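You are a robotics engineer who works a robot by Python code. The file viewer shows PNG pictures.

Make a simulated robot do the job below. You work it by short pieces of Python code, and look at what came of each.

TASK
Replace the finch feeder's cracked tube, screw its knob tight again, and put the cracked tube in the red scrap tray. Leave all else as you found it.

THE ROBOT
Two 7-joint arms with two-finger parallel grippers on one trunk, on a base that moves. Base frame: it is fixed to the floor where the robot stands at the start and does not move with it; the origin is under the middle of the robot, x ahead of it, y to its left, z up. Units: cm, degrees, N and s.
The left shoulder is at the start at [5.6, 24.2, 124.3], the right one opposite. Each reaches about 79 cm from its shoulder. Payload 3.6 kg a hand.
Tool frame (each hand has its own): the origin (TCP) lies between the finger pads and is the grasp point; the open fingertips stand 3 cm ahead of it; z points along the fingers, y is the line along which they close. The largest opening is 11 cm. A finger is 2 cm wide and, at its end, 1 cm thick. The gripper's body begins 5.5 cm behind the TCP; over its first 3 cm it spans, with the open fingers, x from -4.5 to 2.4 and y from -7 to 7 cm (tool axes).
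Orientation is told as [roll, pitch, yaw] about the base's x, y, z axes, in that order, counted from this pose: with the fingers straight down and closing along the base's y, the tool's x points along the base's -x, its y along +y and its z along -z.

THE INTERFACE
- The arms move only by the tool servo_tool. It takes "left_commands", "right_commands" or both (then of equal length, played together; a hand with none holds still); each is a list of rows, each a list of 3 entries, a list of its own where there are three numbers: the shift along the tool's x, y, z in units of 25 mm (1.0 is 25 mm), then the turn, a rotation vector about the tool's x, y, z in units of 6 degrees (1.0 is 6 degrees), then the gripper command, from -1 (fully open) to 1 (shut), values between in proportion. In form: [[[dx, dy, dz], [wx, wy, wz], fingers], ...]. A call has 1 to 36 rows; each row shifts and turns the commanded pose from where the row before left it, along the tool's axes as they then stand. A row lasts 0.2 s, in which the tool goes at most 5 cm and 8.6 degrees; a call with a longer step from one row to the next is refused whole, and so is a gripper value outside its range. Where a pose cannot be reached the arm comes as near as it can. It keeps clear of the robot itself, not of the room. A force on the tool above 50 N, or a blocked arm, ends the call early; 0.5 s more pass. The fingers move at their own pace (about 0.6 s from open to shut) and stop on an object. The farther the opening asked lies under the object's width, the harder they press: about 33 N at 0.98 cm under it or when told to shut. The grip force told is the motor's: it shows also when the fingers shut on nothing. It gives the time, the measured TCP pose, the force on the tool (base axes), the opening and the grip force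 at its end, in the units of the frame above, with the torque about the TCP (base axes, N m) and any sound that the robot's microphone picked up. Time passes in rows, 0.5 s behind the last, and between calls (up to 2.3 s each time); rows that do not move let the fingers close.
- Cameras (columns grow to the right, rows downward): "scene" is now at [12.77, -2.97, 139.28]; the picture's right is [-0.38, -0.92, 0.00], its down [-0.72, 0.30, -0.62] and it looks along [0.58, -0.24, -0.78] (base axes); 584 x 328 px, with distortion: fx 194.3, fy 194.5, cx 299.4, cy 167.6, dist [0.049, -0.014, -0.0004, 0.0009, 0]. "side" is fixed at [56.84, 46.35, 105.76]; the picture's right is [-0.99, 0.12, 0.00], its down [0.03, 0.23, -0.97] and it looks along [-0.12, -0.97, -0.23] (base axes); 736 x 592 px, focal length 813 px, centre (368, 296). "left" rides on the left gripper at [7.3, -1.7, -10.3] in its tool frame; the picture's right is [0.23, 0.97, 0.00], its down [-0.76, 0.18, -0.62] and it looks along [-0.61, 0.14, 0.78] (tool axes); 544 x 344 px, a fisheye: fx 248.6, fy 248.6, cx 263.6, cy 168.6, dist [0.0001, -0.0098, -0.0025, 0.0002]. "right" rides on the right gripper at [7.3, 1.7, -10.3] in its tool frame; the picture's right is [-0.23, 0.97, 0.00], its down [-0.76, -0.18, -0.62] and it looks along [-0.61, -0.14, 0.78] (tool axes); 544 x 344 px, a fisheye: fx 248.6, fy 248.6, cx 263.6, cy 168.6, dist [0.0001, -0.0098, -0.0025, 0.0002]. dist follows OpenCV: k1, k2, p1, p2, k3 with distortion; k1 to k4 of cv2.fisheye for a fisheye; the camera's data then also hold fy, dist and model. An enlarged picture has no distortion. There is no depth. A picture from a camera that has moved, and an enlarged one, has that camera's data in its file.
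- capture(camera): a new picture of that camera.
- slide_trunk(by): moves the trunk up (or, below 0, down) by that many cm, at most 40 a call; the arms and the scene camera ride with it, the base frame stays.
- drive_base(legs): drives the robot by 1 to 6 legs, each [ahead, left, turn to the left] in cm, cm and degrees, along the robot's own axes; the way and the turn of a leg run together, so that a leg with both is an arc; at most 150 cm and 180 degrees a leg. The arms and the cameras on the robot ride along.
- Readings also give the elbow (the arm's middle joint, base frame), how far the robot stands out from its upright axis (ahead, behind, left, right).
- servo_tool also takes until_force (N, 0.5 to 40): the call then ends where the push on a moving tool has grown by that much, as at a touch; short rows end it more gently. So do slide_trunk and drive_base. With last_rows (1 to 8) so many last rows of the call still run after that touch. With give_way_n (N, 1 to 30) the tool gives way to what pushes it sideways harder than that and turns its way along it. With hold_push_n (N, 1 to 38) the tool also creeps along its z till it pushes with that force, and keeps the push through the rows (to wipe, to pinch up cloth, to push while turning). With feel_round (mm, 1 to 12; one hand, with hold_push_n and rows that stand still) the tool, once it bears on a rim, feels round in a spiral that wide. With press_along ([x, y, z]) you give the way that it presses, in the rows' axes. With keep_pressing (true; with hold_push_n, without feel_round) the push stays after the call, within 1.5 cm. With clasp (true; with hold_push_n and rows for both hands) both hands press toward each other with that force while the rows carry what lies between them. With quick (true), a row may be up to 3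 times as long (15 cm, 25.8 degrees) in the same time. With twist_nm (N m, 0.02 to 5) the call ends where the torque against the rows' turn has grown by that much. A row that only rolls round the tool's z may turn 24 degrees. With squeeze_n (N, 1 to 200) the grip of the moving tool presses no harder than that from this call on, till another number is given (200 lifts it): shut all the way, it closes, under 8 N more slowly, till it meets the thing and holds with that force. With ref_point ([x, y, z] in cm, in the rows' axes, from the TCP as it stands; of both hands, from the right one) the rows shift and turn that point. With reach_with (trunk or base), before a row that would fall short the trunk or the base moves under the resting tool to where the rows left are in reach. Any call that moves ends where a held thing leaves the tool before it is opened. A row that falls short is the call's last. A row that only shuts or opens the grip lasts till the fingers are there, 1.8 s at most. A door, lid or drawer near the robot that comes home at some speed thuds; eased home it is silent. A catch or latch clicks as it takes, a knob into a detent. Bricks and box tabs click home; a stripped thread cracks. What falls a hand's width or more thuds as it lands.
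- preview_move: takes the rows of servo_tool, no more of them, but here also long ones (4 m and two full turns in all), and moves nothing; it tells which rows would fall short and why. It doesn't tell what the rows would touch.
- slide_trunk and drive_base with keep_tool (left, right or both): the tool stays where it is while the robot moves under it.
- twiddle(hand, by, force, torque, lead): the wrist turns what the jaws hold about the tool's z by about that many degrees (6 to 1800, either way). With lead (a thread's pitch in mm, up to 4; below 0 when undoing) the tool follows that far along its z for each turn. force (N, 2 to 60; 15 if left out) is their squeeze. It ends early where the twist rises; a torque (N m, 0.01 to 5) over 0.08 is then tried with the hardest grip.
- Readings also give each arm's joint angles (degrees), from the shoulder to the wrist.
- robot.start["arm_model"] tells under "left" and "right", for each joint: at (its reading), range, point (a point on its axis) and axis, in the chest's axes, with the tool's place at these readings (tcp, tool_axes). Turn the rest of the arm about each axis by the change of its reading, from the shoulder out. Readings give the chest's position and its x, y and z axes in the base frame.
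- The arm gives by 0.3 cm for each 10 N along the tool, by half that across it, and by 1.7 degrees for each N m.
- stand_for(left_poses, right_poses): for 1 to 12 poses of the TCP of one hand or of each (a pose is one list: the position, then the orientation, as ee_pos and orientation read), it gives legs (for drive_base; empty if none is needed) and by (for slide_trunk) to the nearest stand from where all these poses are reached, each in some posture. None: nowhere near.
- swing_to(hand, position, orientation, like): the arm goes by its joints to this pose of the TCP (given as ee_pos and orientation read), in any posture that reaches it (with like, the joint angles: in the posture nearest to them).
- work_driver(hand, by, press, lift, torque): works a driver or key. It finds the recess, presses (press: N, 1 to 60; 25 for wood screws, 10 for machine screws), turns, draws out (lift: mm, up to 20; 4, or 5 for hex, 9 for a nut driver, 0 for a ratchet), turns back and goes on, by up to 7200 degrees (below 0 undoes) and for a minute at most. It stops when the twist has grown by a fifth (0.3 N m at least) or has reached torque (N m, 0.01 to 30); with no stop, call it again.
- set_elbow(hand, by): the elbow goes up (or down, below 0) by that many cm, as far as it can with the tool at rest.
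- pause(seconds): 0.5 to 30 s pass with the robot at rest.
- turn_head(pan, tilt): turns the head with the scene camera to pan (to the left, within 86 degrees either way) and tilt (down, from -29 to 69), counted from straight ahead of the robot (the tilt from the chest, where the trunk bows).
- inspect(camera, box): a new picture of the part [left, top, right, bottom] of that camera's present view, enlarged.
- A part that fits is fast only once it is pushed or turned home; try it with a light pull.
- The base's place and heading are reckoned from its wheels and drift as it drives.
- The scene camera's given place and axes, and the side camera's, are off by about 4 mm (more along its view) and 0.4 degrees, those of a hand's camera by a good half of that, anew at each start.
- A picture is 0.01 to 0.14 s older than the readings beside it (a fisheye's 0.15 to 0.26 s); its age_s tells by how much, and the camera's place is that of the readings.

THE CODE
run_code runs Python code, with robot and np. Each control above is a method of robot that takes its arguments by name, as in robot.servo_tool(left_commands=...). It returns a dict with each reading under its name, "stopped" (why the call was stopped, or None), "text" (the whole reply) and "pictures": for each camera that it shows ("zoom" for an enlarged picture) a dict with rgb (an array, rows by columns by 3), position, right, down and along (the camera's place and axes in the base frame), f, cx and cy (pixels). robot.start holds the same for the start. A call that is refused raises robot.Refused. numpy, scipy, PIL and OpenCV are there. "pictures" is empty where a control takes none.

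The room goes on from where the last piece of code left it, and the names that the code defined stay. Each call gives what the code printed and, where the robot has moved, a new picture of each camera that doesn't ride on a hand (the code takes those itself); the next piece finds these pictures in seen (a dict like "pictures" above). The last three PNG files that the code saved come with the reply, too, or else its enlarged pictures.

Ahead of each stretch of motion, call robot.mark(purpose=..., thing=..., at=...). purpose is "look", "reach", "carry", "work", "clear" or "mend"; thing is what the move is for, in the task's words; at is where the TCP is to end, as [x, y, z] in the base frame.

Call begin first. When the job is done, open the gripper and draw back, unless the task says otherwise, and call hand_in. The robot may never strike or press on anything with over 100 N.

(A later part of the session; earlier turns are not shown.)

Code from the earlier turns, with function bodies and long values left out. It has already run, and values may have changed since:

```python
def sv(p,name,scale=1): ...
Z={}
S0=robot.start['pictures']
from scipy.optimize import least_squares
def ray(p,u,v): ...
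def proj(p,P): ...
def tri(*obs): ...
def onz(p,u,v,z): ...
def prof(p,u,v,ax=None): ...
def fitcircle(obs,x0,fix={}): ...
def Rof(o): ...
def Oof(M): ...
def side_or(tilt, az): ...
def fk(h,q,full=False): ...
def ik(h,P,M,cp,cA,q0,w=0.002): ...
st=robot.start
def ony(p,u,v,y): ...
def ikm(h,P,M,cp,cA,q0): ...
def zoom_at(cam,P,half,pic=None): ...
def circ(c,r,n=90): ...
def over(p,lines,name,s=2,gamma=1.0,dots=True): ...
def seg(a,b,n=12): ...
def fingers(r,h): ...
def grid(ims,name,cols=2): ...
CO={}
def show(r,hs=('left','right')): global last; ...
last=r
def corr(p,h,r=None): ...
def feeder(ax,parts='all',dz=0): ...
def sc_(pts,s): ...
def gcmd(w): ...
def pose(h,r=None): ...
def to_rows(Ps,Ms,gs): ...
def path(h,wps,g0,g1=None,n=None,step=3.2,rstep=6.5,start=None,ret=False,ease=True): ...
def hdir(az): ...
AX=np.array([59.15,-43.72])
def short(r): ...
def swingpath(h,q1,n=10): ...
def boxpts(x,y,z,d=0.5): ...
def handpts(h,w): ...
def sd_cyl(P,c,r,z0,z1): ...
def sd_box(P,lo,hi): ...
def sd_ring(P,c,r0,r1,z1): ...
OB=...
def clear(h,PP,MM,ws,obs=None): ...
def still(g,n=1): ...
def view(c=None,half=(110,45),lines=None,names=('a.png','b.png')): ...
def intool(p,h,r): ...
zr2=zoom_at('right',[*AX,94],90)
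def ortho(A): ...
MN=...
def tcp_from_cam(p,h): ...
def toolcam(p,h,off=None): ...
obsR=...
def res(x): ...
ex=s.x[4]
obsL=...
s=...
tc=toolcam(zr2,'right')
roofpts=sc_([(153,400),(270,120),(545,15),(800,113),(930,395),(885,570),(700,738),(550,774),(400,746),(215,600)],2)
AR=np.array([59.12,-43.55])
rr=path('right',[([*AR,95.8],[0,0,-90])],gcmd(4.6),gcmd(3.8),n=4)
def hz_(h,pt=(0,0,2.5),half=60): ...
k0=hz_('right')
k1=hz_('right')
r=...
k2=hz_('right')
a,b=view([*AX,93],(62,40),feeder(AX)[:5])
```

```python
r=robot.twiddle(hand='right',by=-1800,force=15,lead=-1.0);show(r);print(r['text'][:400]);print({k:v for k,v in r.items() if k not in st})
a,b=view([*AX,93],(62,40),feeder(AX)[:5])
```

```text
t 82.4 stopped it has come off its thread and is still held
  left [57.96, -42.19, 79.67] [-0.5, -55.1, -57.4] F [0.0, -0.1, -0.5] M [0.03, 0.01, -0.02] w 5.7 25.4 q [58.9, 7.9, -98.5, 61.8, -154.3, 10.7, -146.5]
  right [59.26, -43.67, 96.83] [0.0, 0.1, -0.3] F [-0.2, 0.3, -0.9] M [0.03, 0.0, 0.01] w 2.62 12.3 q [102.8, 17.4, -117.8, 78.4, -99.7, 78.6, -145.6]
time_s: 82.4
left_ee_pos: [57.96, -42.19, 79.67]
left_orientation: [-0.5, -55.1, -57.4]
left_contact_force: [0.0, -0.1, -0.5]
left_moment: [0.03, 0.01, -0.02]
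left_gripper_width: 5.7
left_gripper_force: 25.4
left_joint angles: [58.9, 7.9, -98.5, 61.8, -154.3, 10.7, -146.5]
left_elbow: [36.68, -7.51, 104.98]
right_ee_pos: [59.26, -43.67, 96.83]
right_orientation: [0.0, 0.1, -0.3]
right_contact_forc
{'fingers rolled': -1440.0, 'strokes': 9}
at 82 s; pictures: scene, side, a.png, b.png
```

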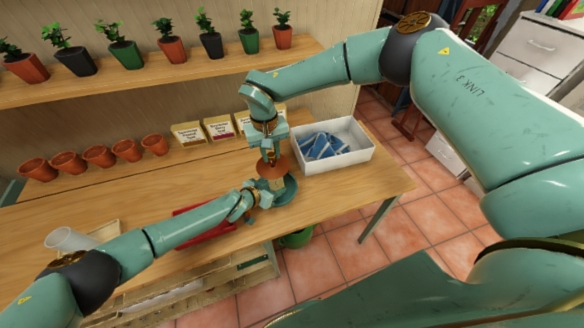

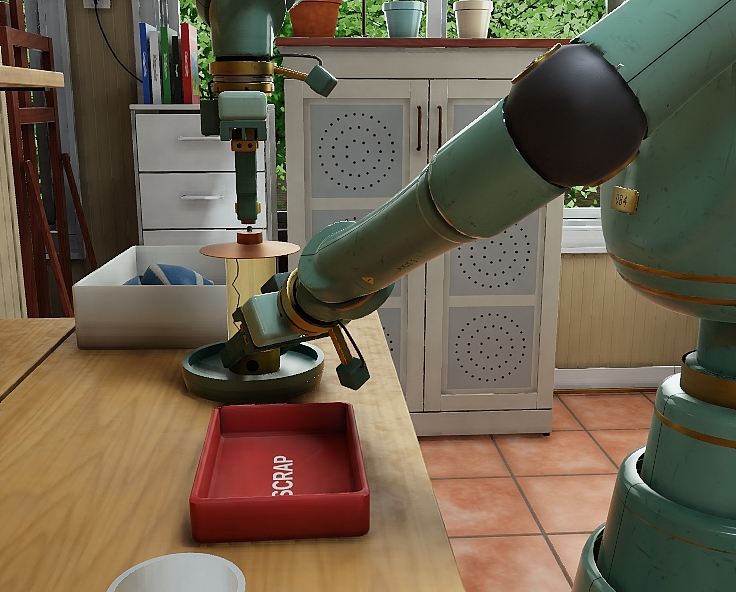

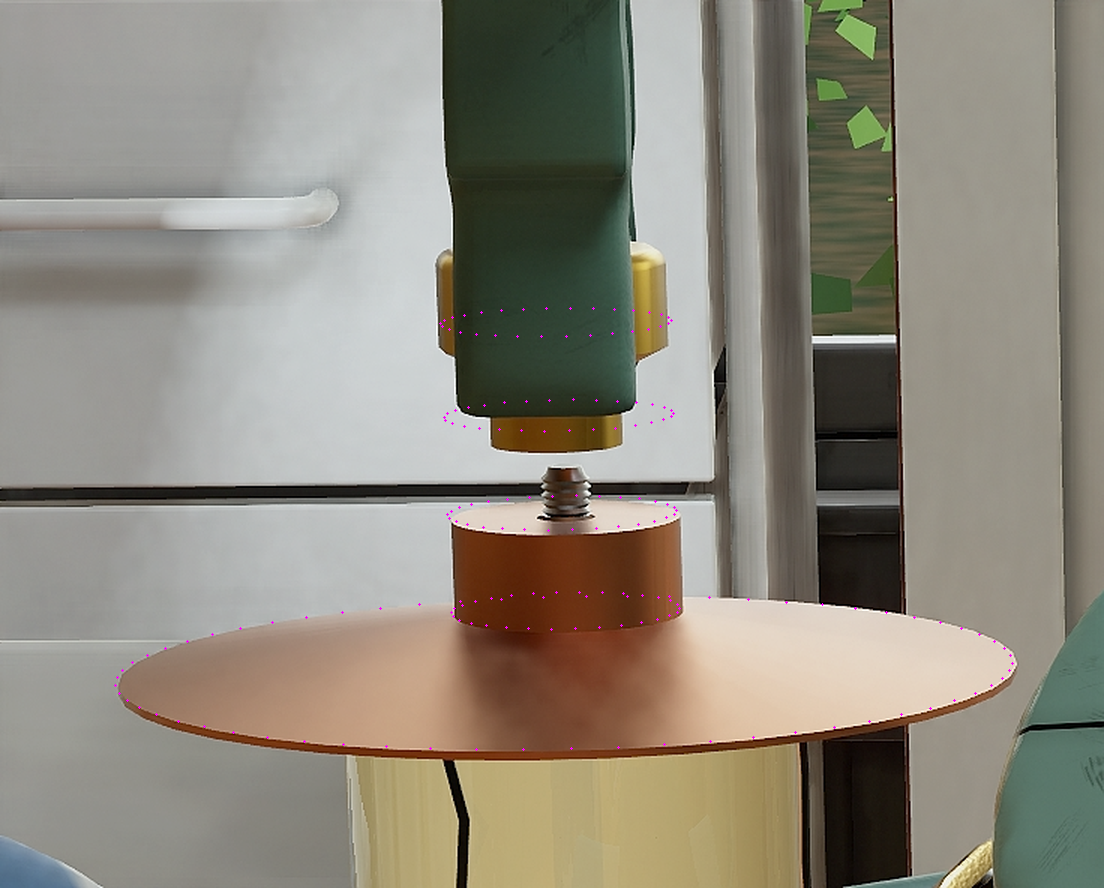

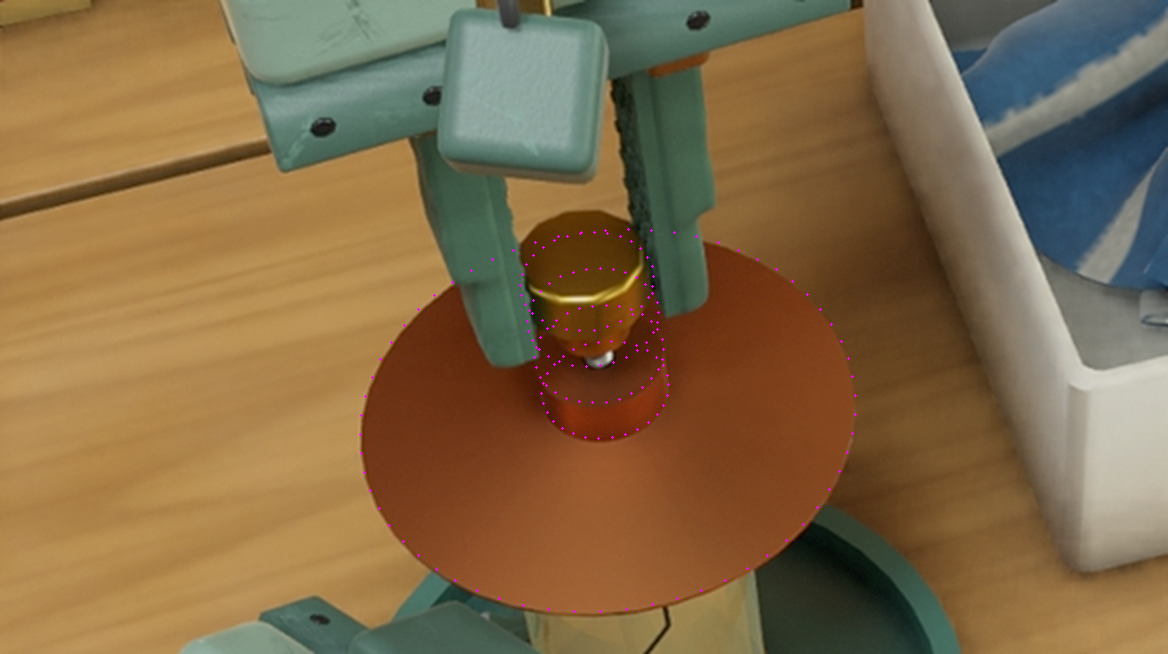

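```python
Z['knob_off']=(a,b,hz_('right'));print(tcp_from_cam(Z['knob_off'][2],'right')[0])
print('rod top',prof(a,566/1.5,467/1.5),'knob bottom',prof(a,557/1.5,444/1.5))
KP=np.array([51.5,-59.])
robot.mark(purpose='carry',thing='knob',at=[*KP,78.7])
rr,PP,MM=path('right',[([58.3,-45.5,97.8],[0,0,0]),([53,-56,94],None),([*KP,86],None),([*KP,79.6],None)],1,ret=True)
print(clear('right',PP,MM,2.7));pv=robot.preview_move(right_commands=rr);print(pv['text'])
assert 'every row' in pv['text']
r=robot.servo_tool(right_commands=rr,squeeze_n=15);show(r,['right'])
r=robot.servo_tool(right_commands=[[[0,0,0.06],[0,0,0],1]]*10,until_force=3);show(r,['right'])
k=hz_('right',half=90);sv(k,'c.png',1.5);print(tcp_from_cam(k,'right')[0])
a,b=view([*KP,77],(62,40),[])
```

```text
[ 59.27 -43.58  96.7 ]
rod top (-0.06, 92.76) knob bottom (0.04, 93.05)
{('fing', 'knob'): (-0.14, 1), ('fing', 'table'): (1.6, 11)}
every row is in reach
t 85.2 stopped None
  right [51.51, -59.1, 79.42] [-0.1, 0.0, 0.2] F [0.3, 0.2, -0.7] M [-0.04, -0.01, 0.0] w 2.62 12.3 q [85.9, 37.8, -126.0, 86.9, -112.7, 55.9, -140.7]
t 87.3 stopped stopped in row 8 (right hand): the force on the tool changed by as much as was asked; the commanded pose now lies on the row's line, as far along as the tool got
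  right [51.54, -59.16, 78.71] [-0.1, 0.0, 0.2] F [0.4, -1.2, -0.3] M [-0.02, -0.02, 0.0] w 2.62 12.5 q [84.7, 37.2, -125.9, 85.7, -112.7, 55.2, -140.6]
[ 51.55 -59.01  78.46]
at 87 s; pictures: scene, side, c.png, a.png, b.png
```

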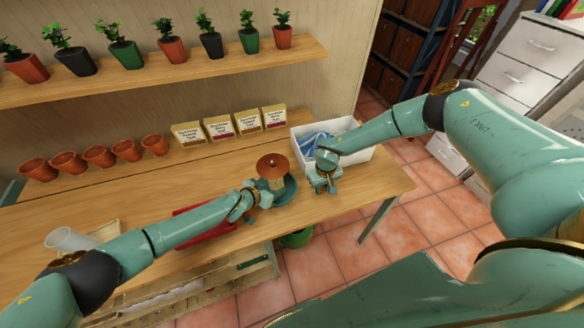

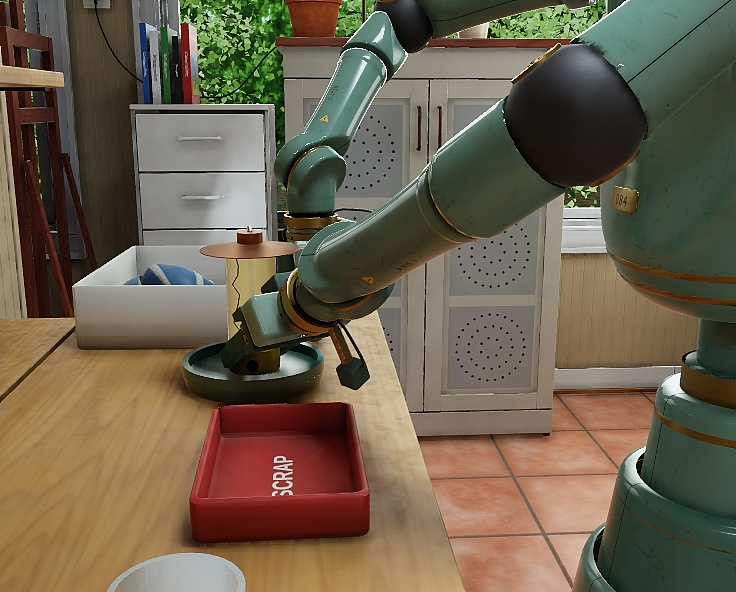

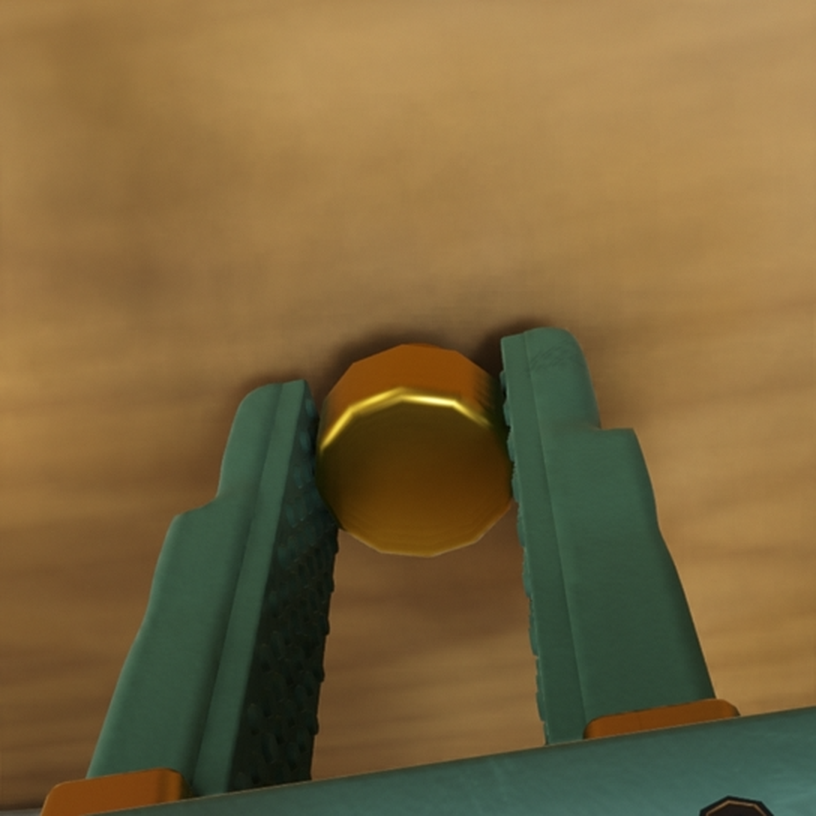

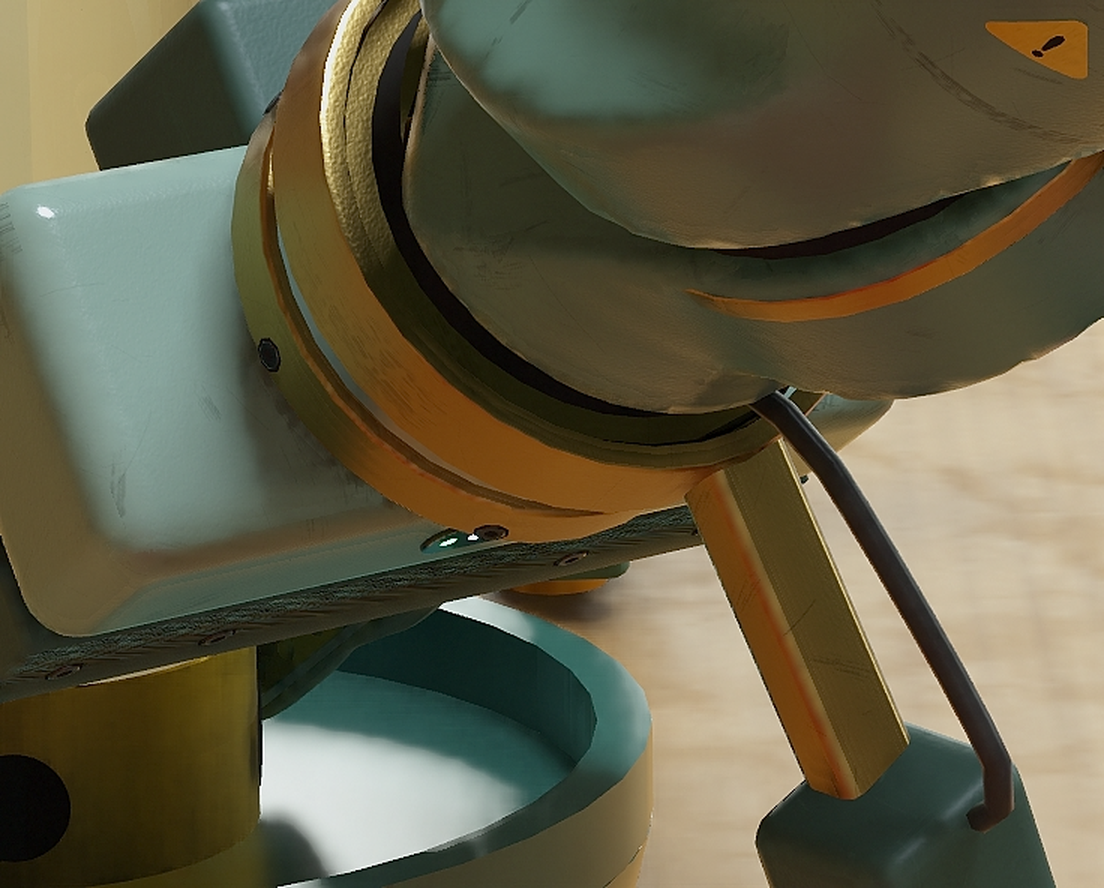

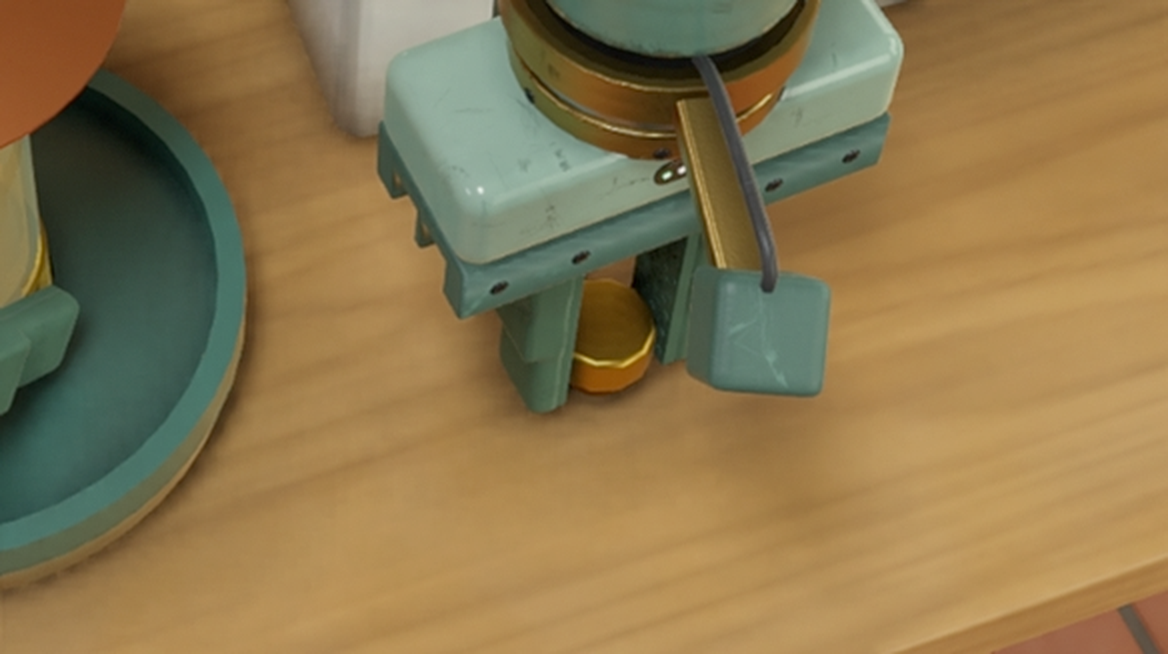

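```python
KNOB_SET=(pose('right')[0]+tcp_from_cam(k,'right')[0])/2;Z['knob_set']=k
robot.mark(purpose='clear',thing='knob',at=[*KP,84])
r=robot.servo_tool(right_commands=still(gcmd(4.6)));show(r,['right'])
AR=np.array([59.1,-43.65])
robot.mark(purpose='reach',thing="feeder's roof",at=[*AR,94.15])
OB['knob']=lambda P:np.minimum(sd_cyl(P,AX,1.4,90,92.2),sd_cyl(P,AX,0.3,90,92.8))
P0=pose('right')[0]
rr,PP,MM=path('right',[([*P0[:2],85],[0,0,0]),([52.5,-56.5,95],None),([58,-46,98],None),([*AR,96.3],None)],gcmd(4.6),ret=True)
print(clear('right',PP,MM,4.6));pv=robot.preview_move(right_commands=rr);assert 'every row' in pv['text']
r=robot.servo_tool(right_commands=rr);show(r,['right'])
k=hz_('right',(0,0,4.5),90);print(tcp_from_cam(k,'right')[0])
dz=r['right_ee_pos'][2]
over(toolcam(k,'right'),[circ([0,0,dz-92.15],1.4,36),circ([0,0,dz-92.75],0.2,12),circ([0,0,dz-90.2],5.5,60)],'c.png',2,0.8)
a,b=view([*AX,93],(62,40),feeder(AX)[2:5]+fingers(last,'right'))
```

```text
t 87.8 stopped None
  right [51.5, -58.97, 78.57] [-0.1, 0.0, 0.2] F [0.3, 0.1, -0.6] M [-0.01, 0.04, 0.01] w 4.56 0.1 q [84.6, 37.1, -125.9, 85.7, -112.7, 55.1, -140.5]
{('fing', 'table'): (0.56, 0), ('fing', 'knob'): (1.38, 12)}
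t 90.6 stopped None
  right [58.88, -43.73, 96.23] [-0.1, 0.2, 0.1] F [-0.1, -0.6, 0.6] M [0.01, 0.01, 0.01] w 4.56 0.1 q [101.8, 17.9, -117.1, 78.8, -100.9, 78.9, -145.7]
[ 58.93 -43.74  96.19]
at 91 s; pictures: scene, side, c.png, a.png, b.png
```

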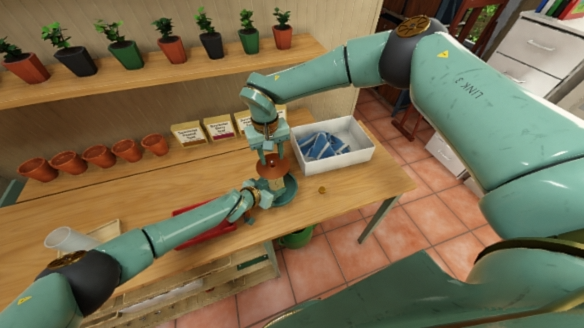

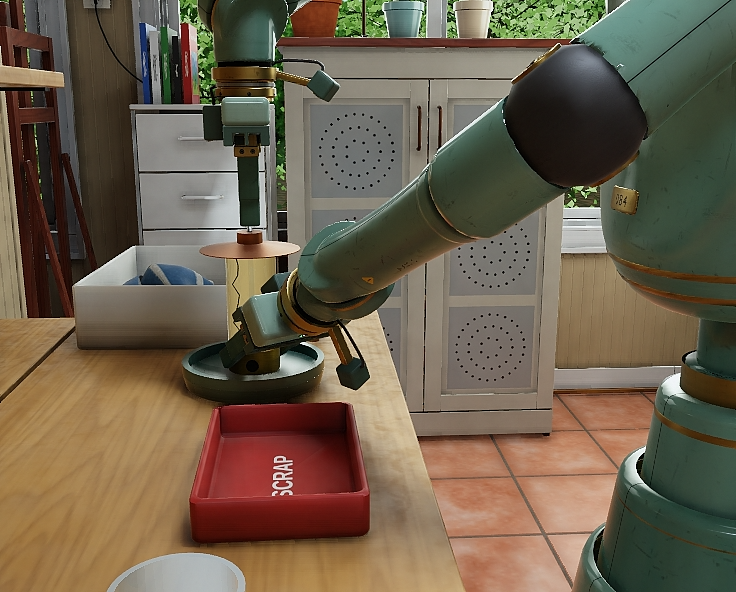

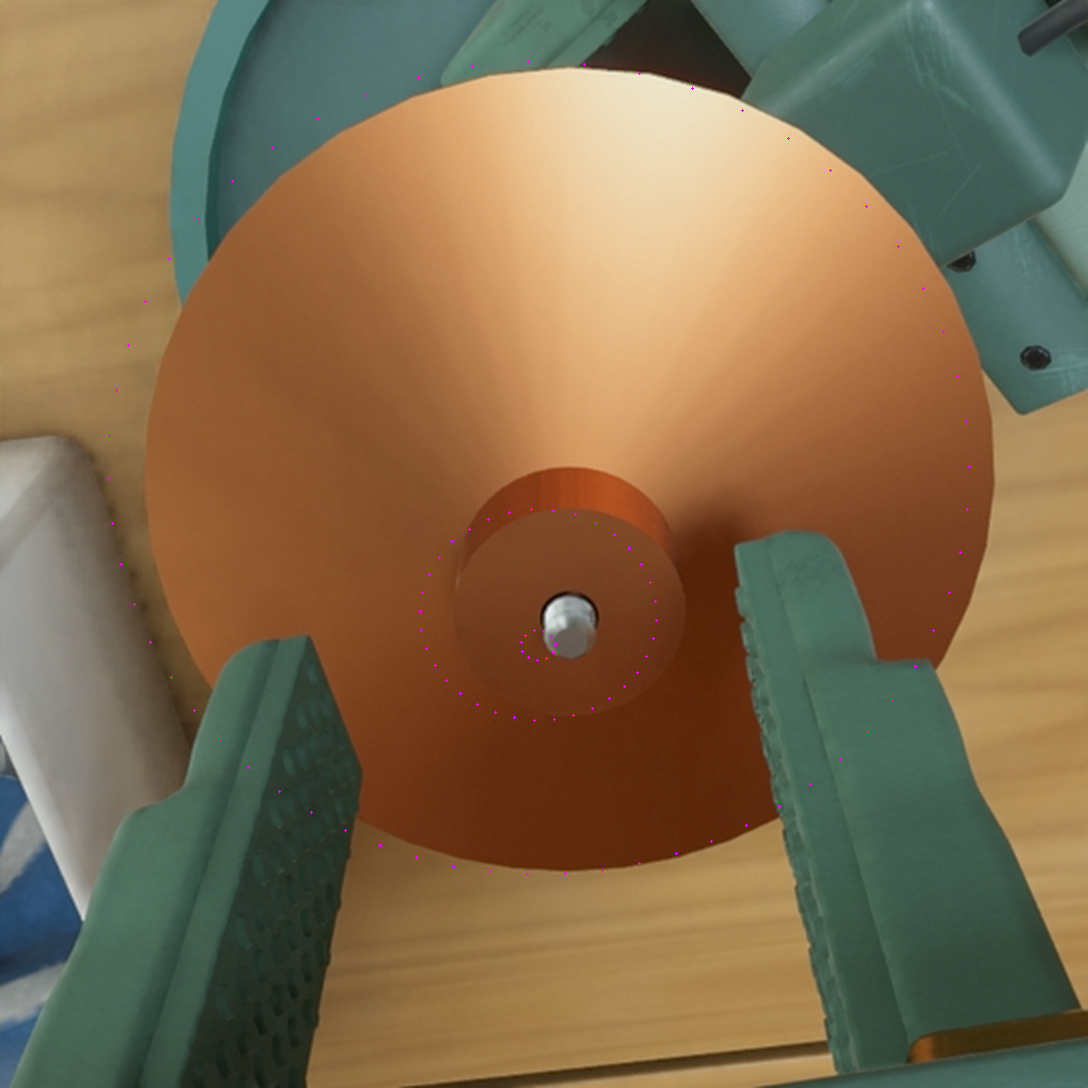

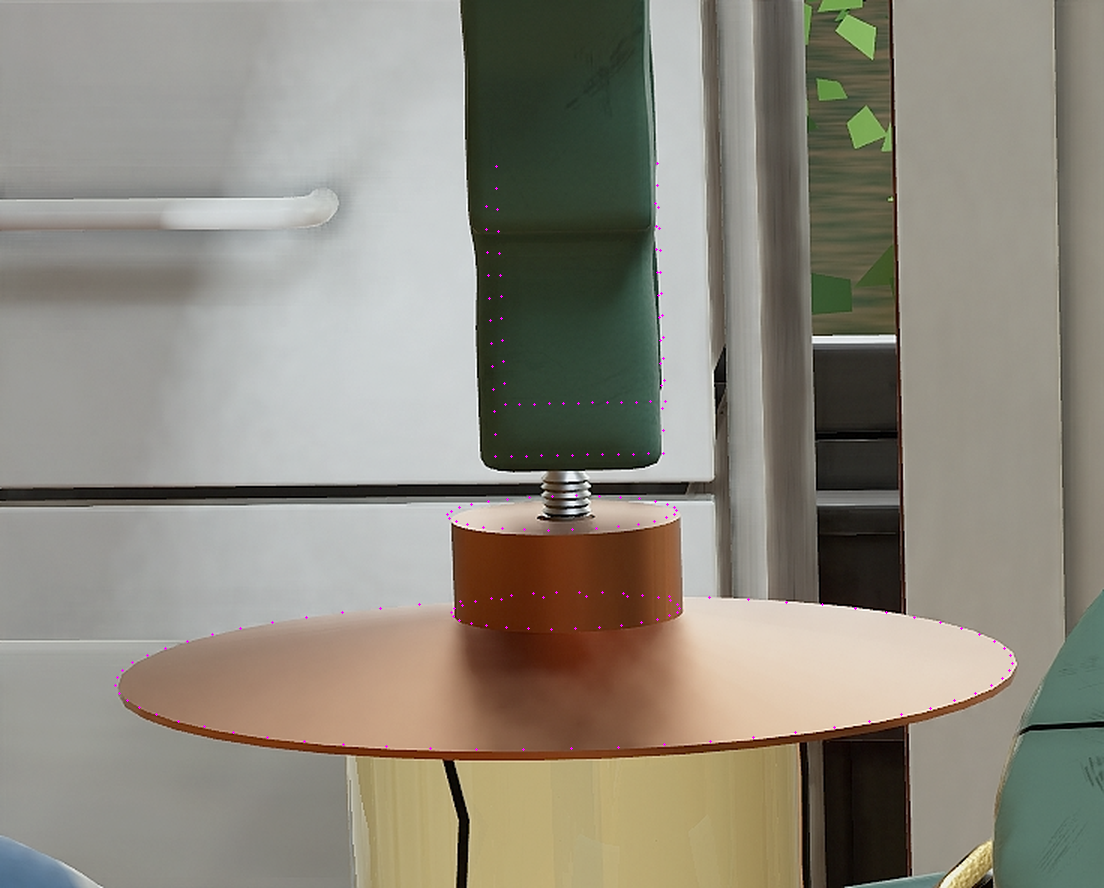

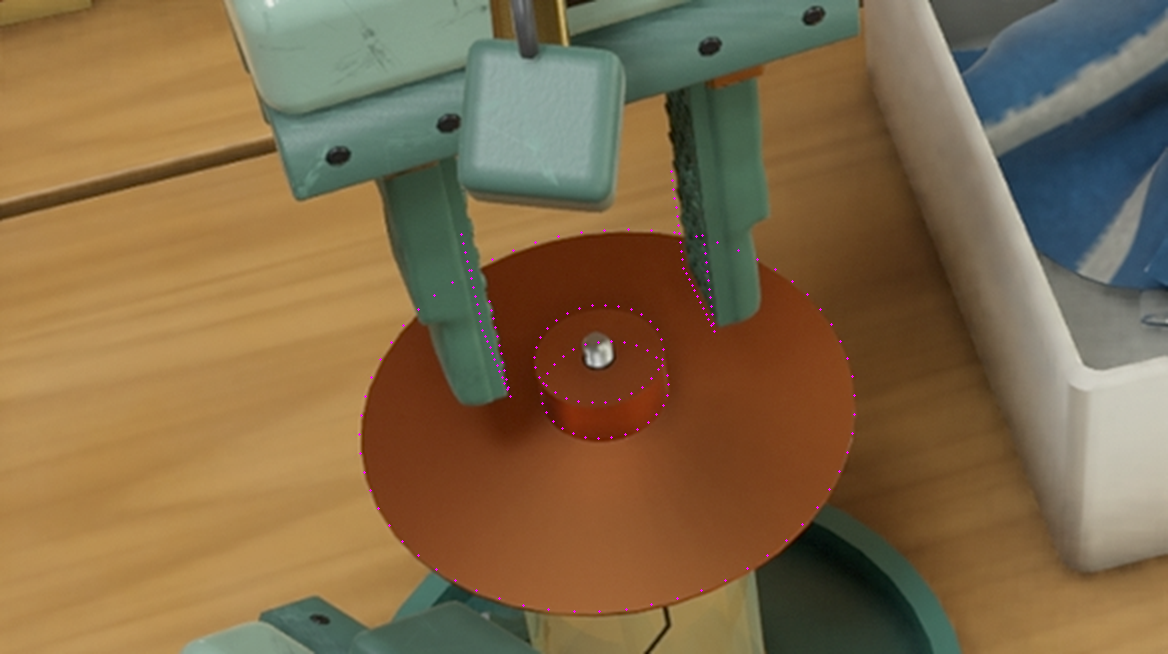

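```python
k_old=k
r=robot.pause(seconds=0.5);show(r,['right'])
k=hz_('right',(0,0,4.5),90);print(tcp_from_cam(k,'right')[0],k_old['age_s'],k['age_s'])
dz=r['right_ee_pos'][2]
over(toolcam(k,'right'),[circ([0,0,dz-92.15],1.4,36),circ([0,0,dz-92.75],0.2,12),circ([0,0,dz-90.2],5.5,60)],'c.png',2,0.8)
a,b=view([*AX,93],(62,40),feeder(AX)[2:5]+fingers(last,'right'))
```

```text
t 91.1 stopped None
  right [58.87, -43.76, 96.25] [0.0, 0.0, 0.1] F [-0.2, 0.1, 0.7] M [0.0, 0.03, -0.02] w 4.56 0.0 q [101.9, 18.0, -117.1, 79.0, -101.0, 78.8, -145.6]
[ 58.93 -43.77  96.22] 0.217 0.228
at 91 s; pictures: scene, side, c.png, a.png, b.png
```

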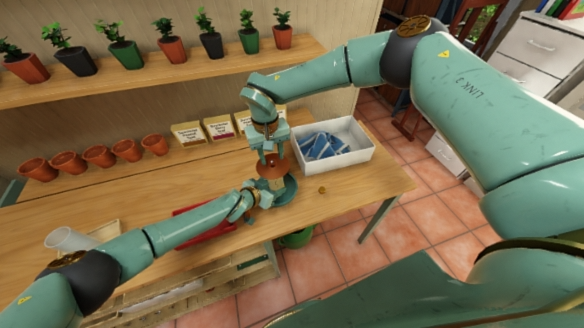

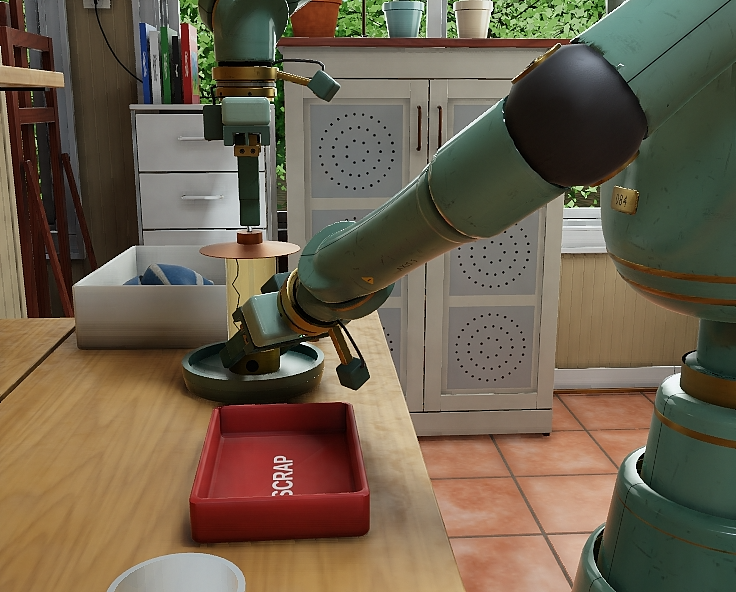

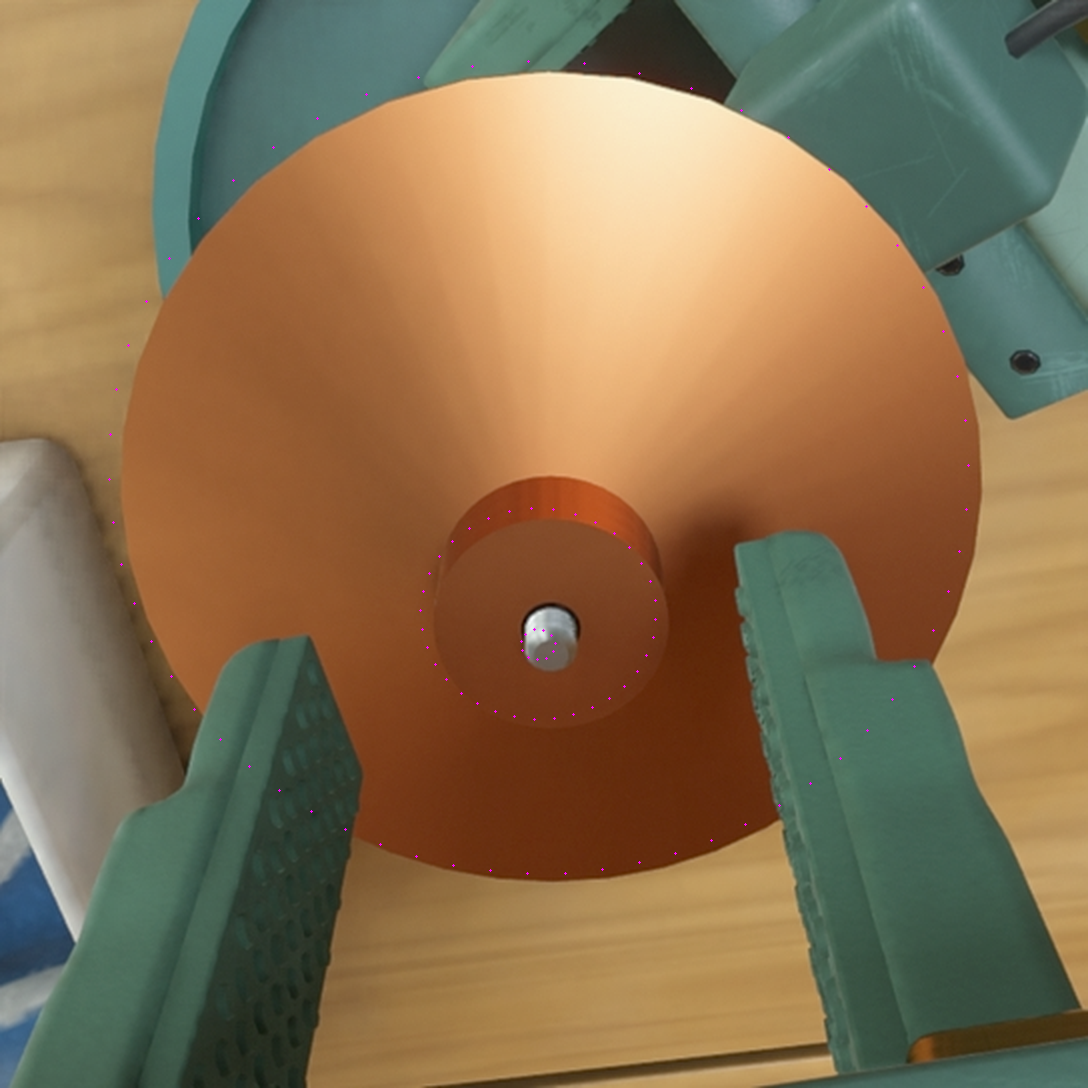

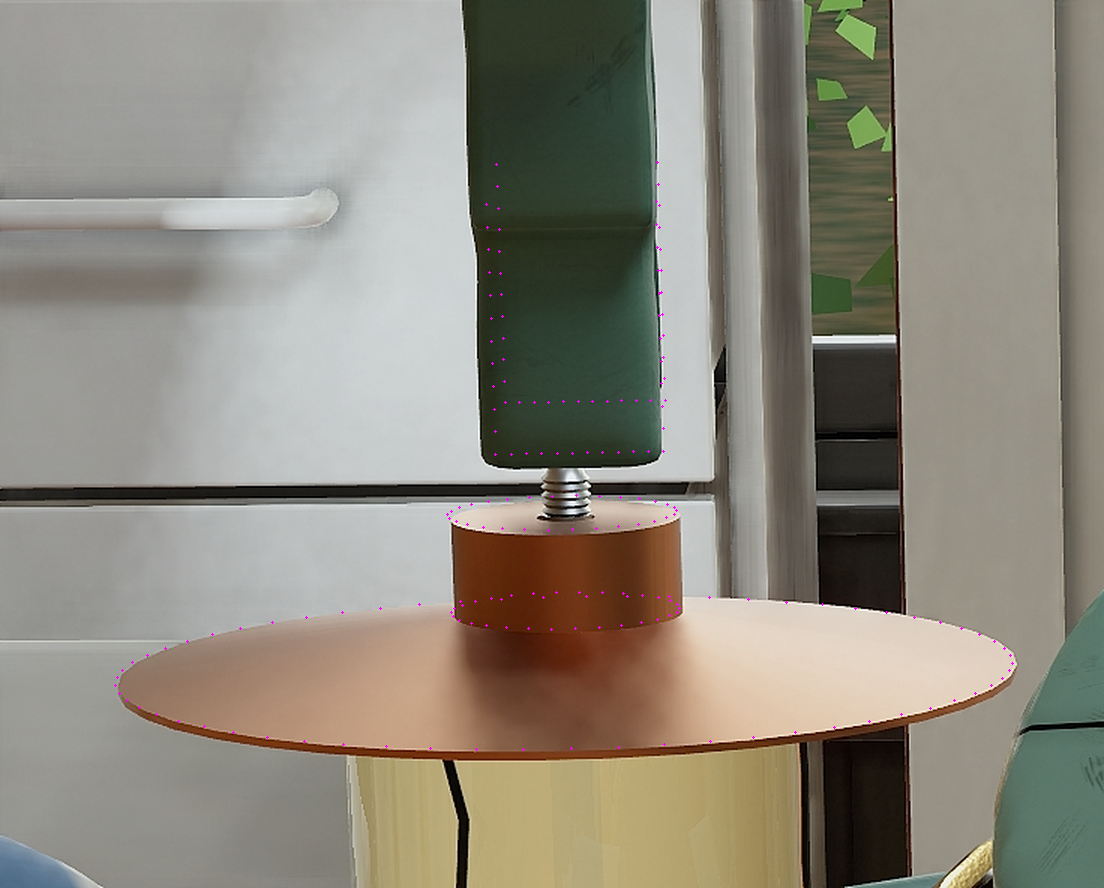

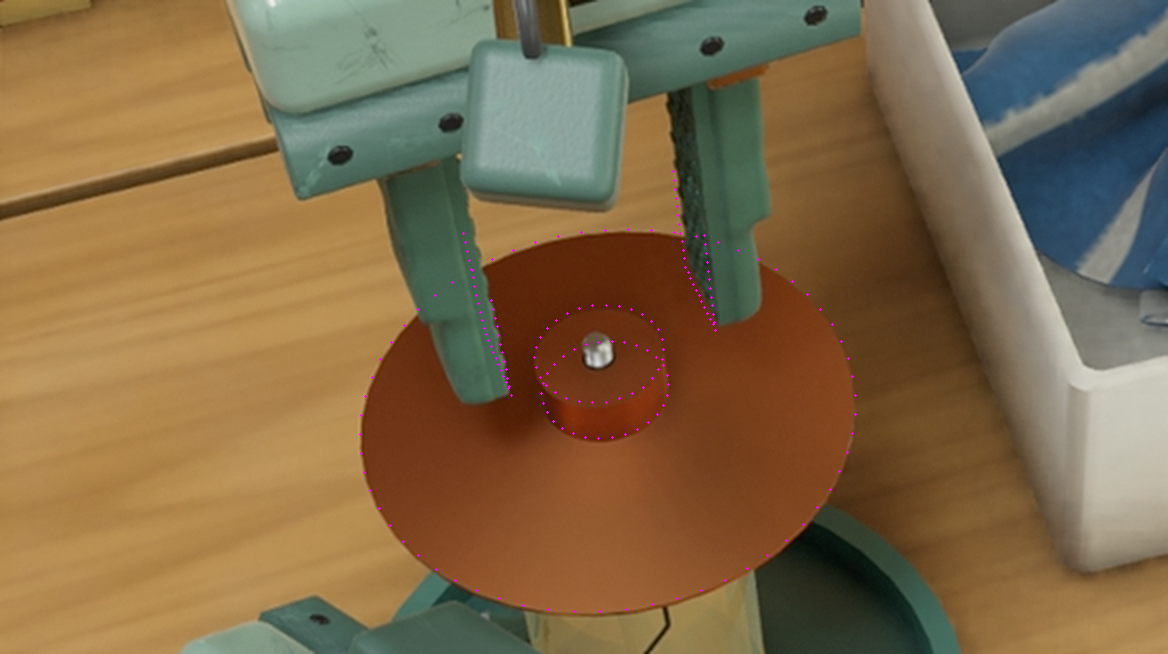

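```python
def rel(h,d,g,n=3,rot=(0,0,0)):
    M=pose(h)[1];v=M.T@np.array(d,float)/2.5/n;w=M.T@np.array(rot,float)/6/n
    return [[v.tolist(),w.tolist(),g] for _ in range(n)]
off=onz(toolcam(k,'right'),550/2,622/2,dz-92.15);print(off)
Z['roof_home']=(a,b,k)
r=robot.servo_tool(right_commands=rel('right',[0.14,0.11,94.17-96.24],gcmd(3.8),3)+still(gcmd(3.8))+still(1),squeeze_n=20);show(r)
k=hz_('right',(0,0,4.5),90);print(tcp_from_cam(k,'right')[0],Oof(tcp_from_cam(k,'right')[1]))
ROOF_TCP=(pose('right')[0]+tcp_from_cam(k,'right')[0])/2;ROOF_M=pose('right')[1]
dz=r['right_ee_pos'][2]
over(toolcam(k,'right'),[circ([0,0,dz-92.15],1.4,36),circ([0,0,dz-92.75],0.2,12),circ([0,0,dz-90.2],5.5,60)],'c.png',2,0.8)
a,b=view([*AX,93],(62,40),feeder(AX)[2:5]);Z['roof_grip']=(a,b,k)
```

```text
[-0.06  0.13  4.1 ]
t 93.0 stopped None
  left [57.97, -42.19, 79.68] [-0.6, -55.1, -57.3] F [0.2, 0.0, 0.0] M [-0.04, 0.06, 0.02] w 5.7 25.0 q [58.9, 7.9, -98.6, 61.7, -154.1, 10.6, -146.4]
  right [59.24, -43.7, 94.34] [-0.1, 0.0, -0.2] F [-1.5, -0.6, 2.1] M [0.0, 0.06, -0.01] w 2.74 18.9 q [99.5, 16.8, -117.4, 76.4, -101.4, 77.3, -145.5]
[ 59.27 -43.63  94.31] [-0.    0.04 -0.18]
at 93 s; pictures: scene, side, c.png, a.png, b.png
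```

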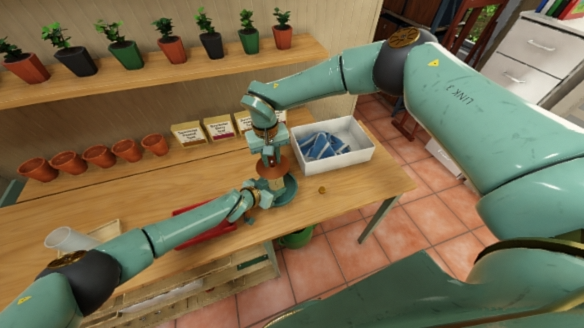

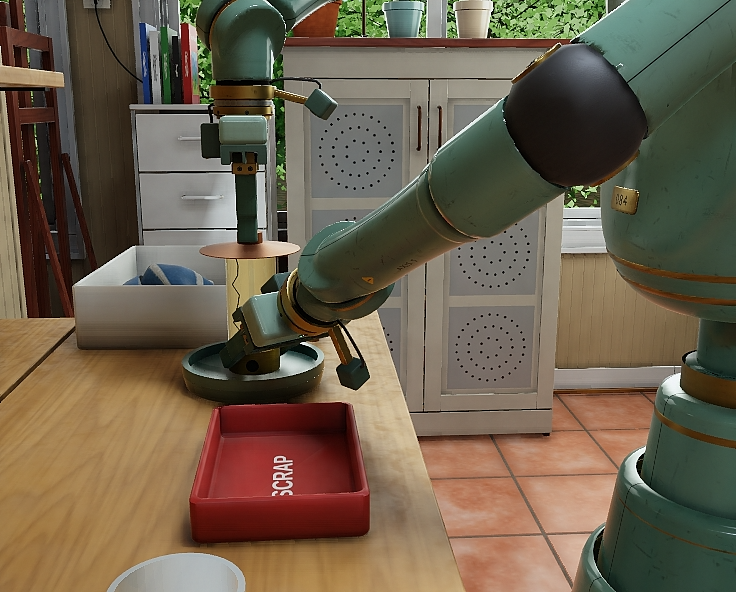

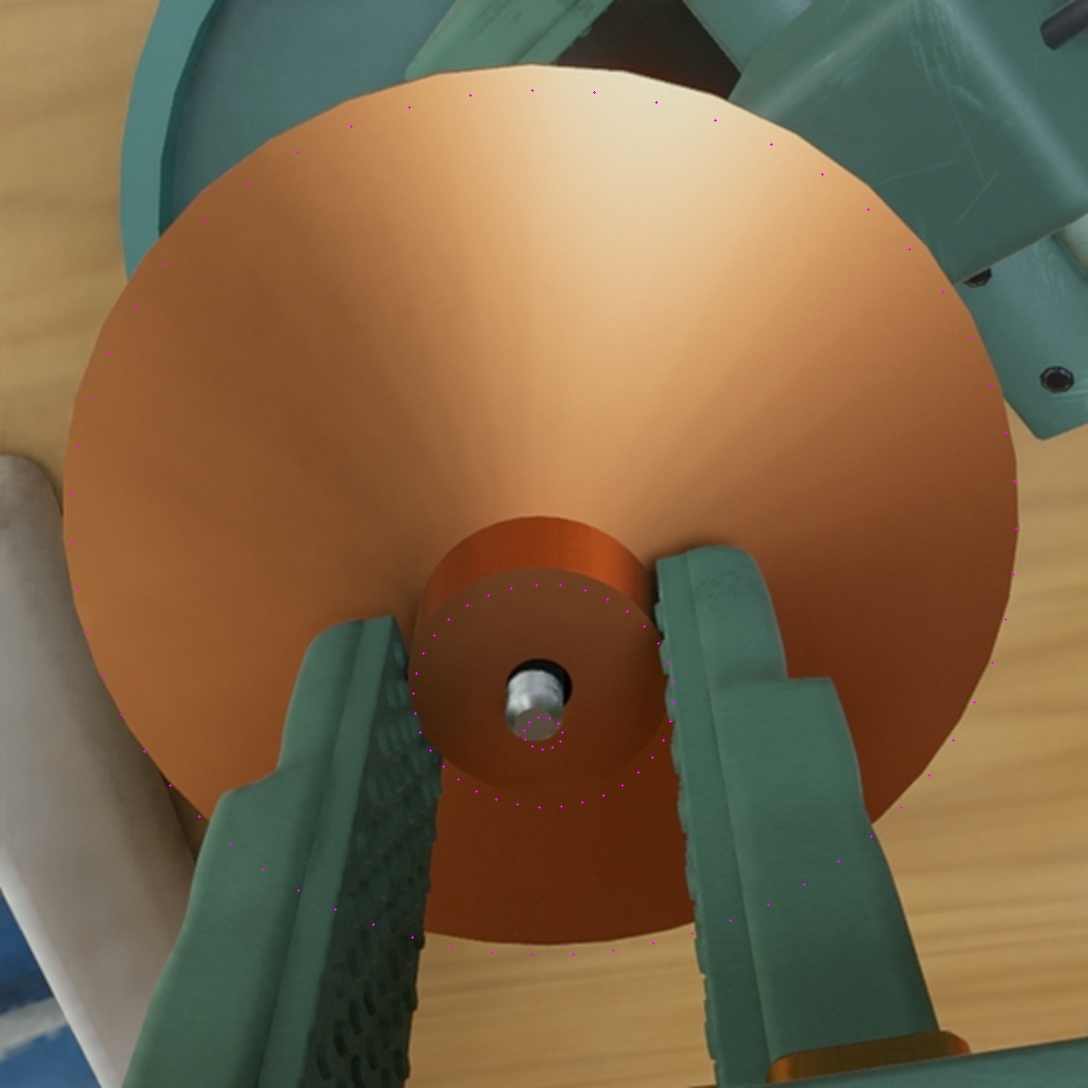

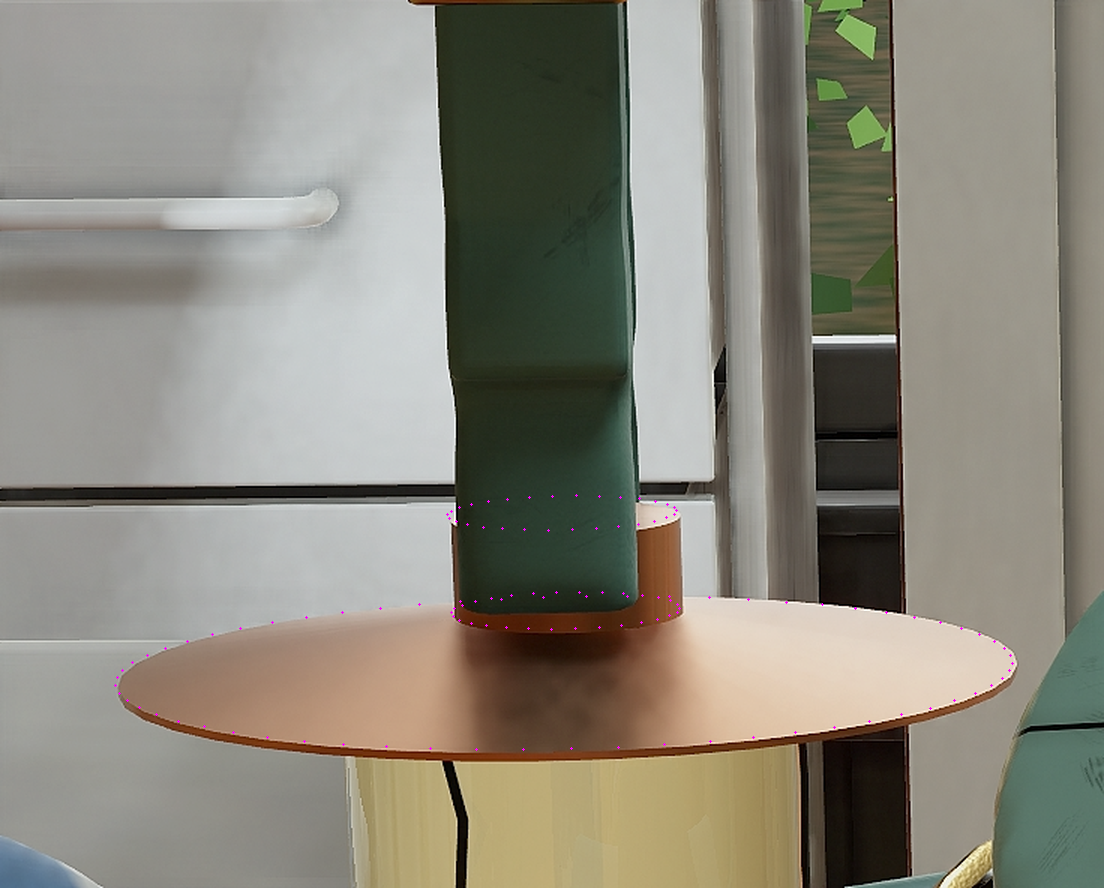

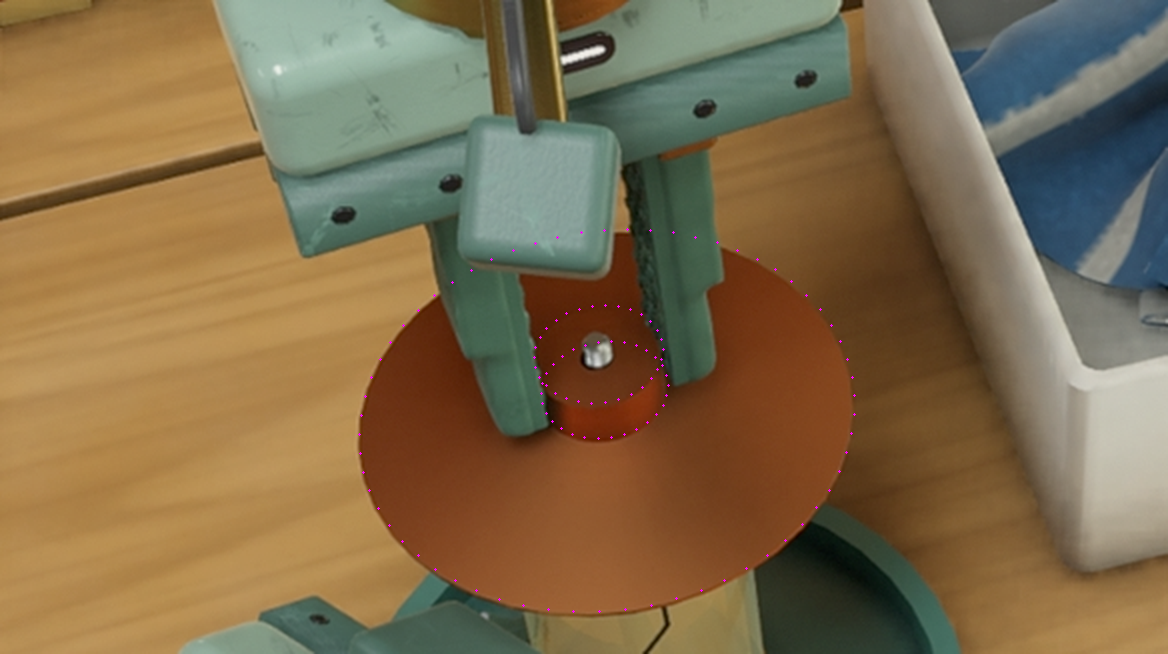

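```python
PARK=np.array([56,-62,99.5])
robot.mark(purpose='carry',thing="feeder's roof",at=PARK.tolist())
r=robot.servo_tool(right_commands=rel('right',[-0.02,-0.03,1.0],1,3)+rel('right',[0,0,3.8],1,4),until_force=10);show(r)
a,b=view([*AX,93],(62,40),[])
```

```text
t 95.6 stopped None
  left [57.96, -42.2, 79.69] [-0.5, -55.1, -57.6] F [-0.2, 0.3, 0.8] M [0.01, 0.02, 0.01] w 5.7 25.4 q [58.9, 8.0, -98.5, 61.8, -154.3, 10.7, -146.5]
  right [58.9, -43.54, 99.02] [-0.1, 0.0, -0.2] F [0.1, 0.4, -1.1] M [-0.03, -0.02, 0.01] w 2.74 18.3 q [105.1, 18.4, -116.4, 80.3, -99.9, 81.6, -146.2]
at 96 s; pictures: scene, side, a.png, b.png
```

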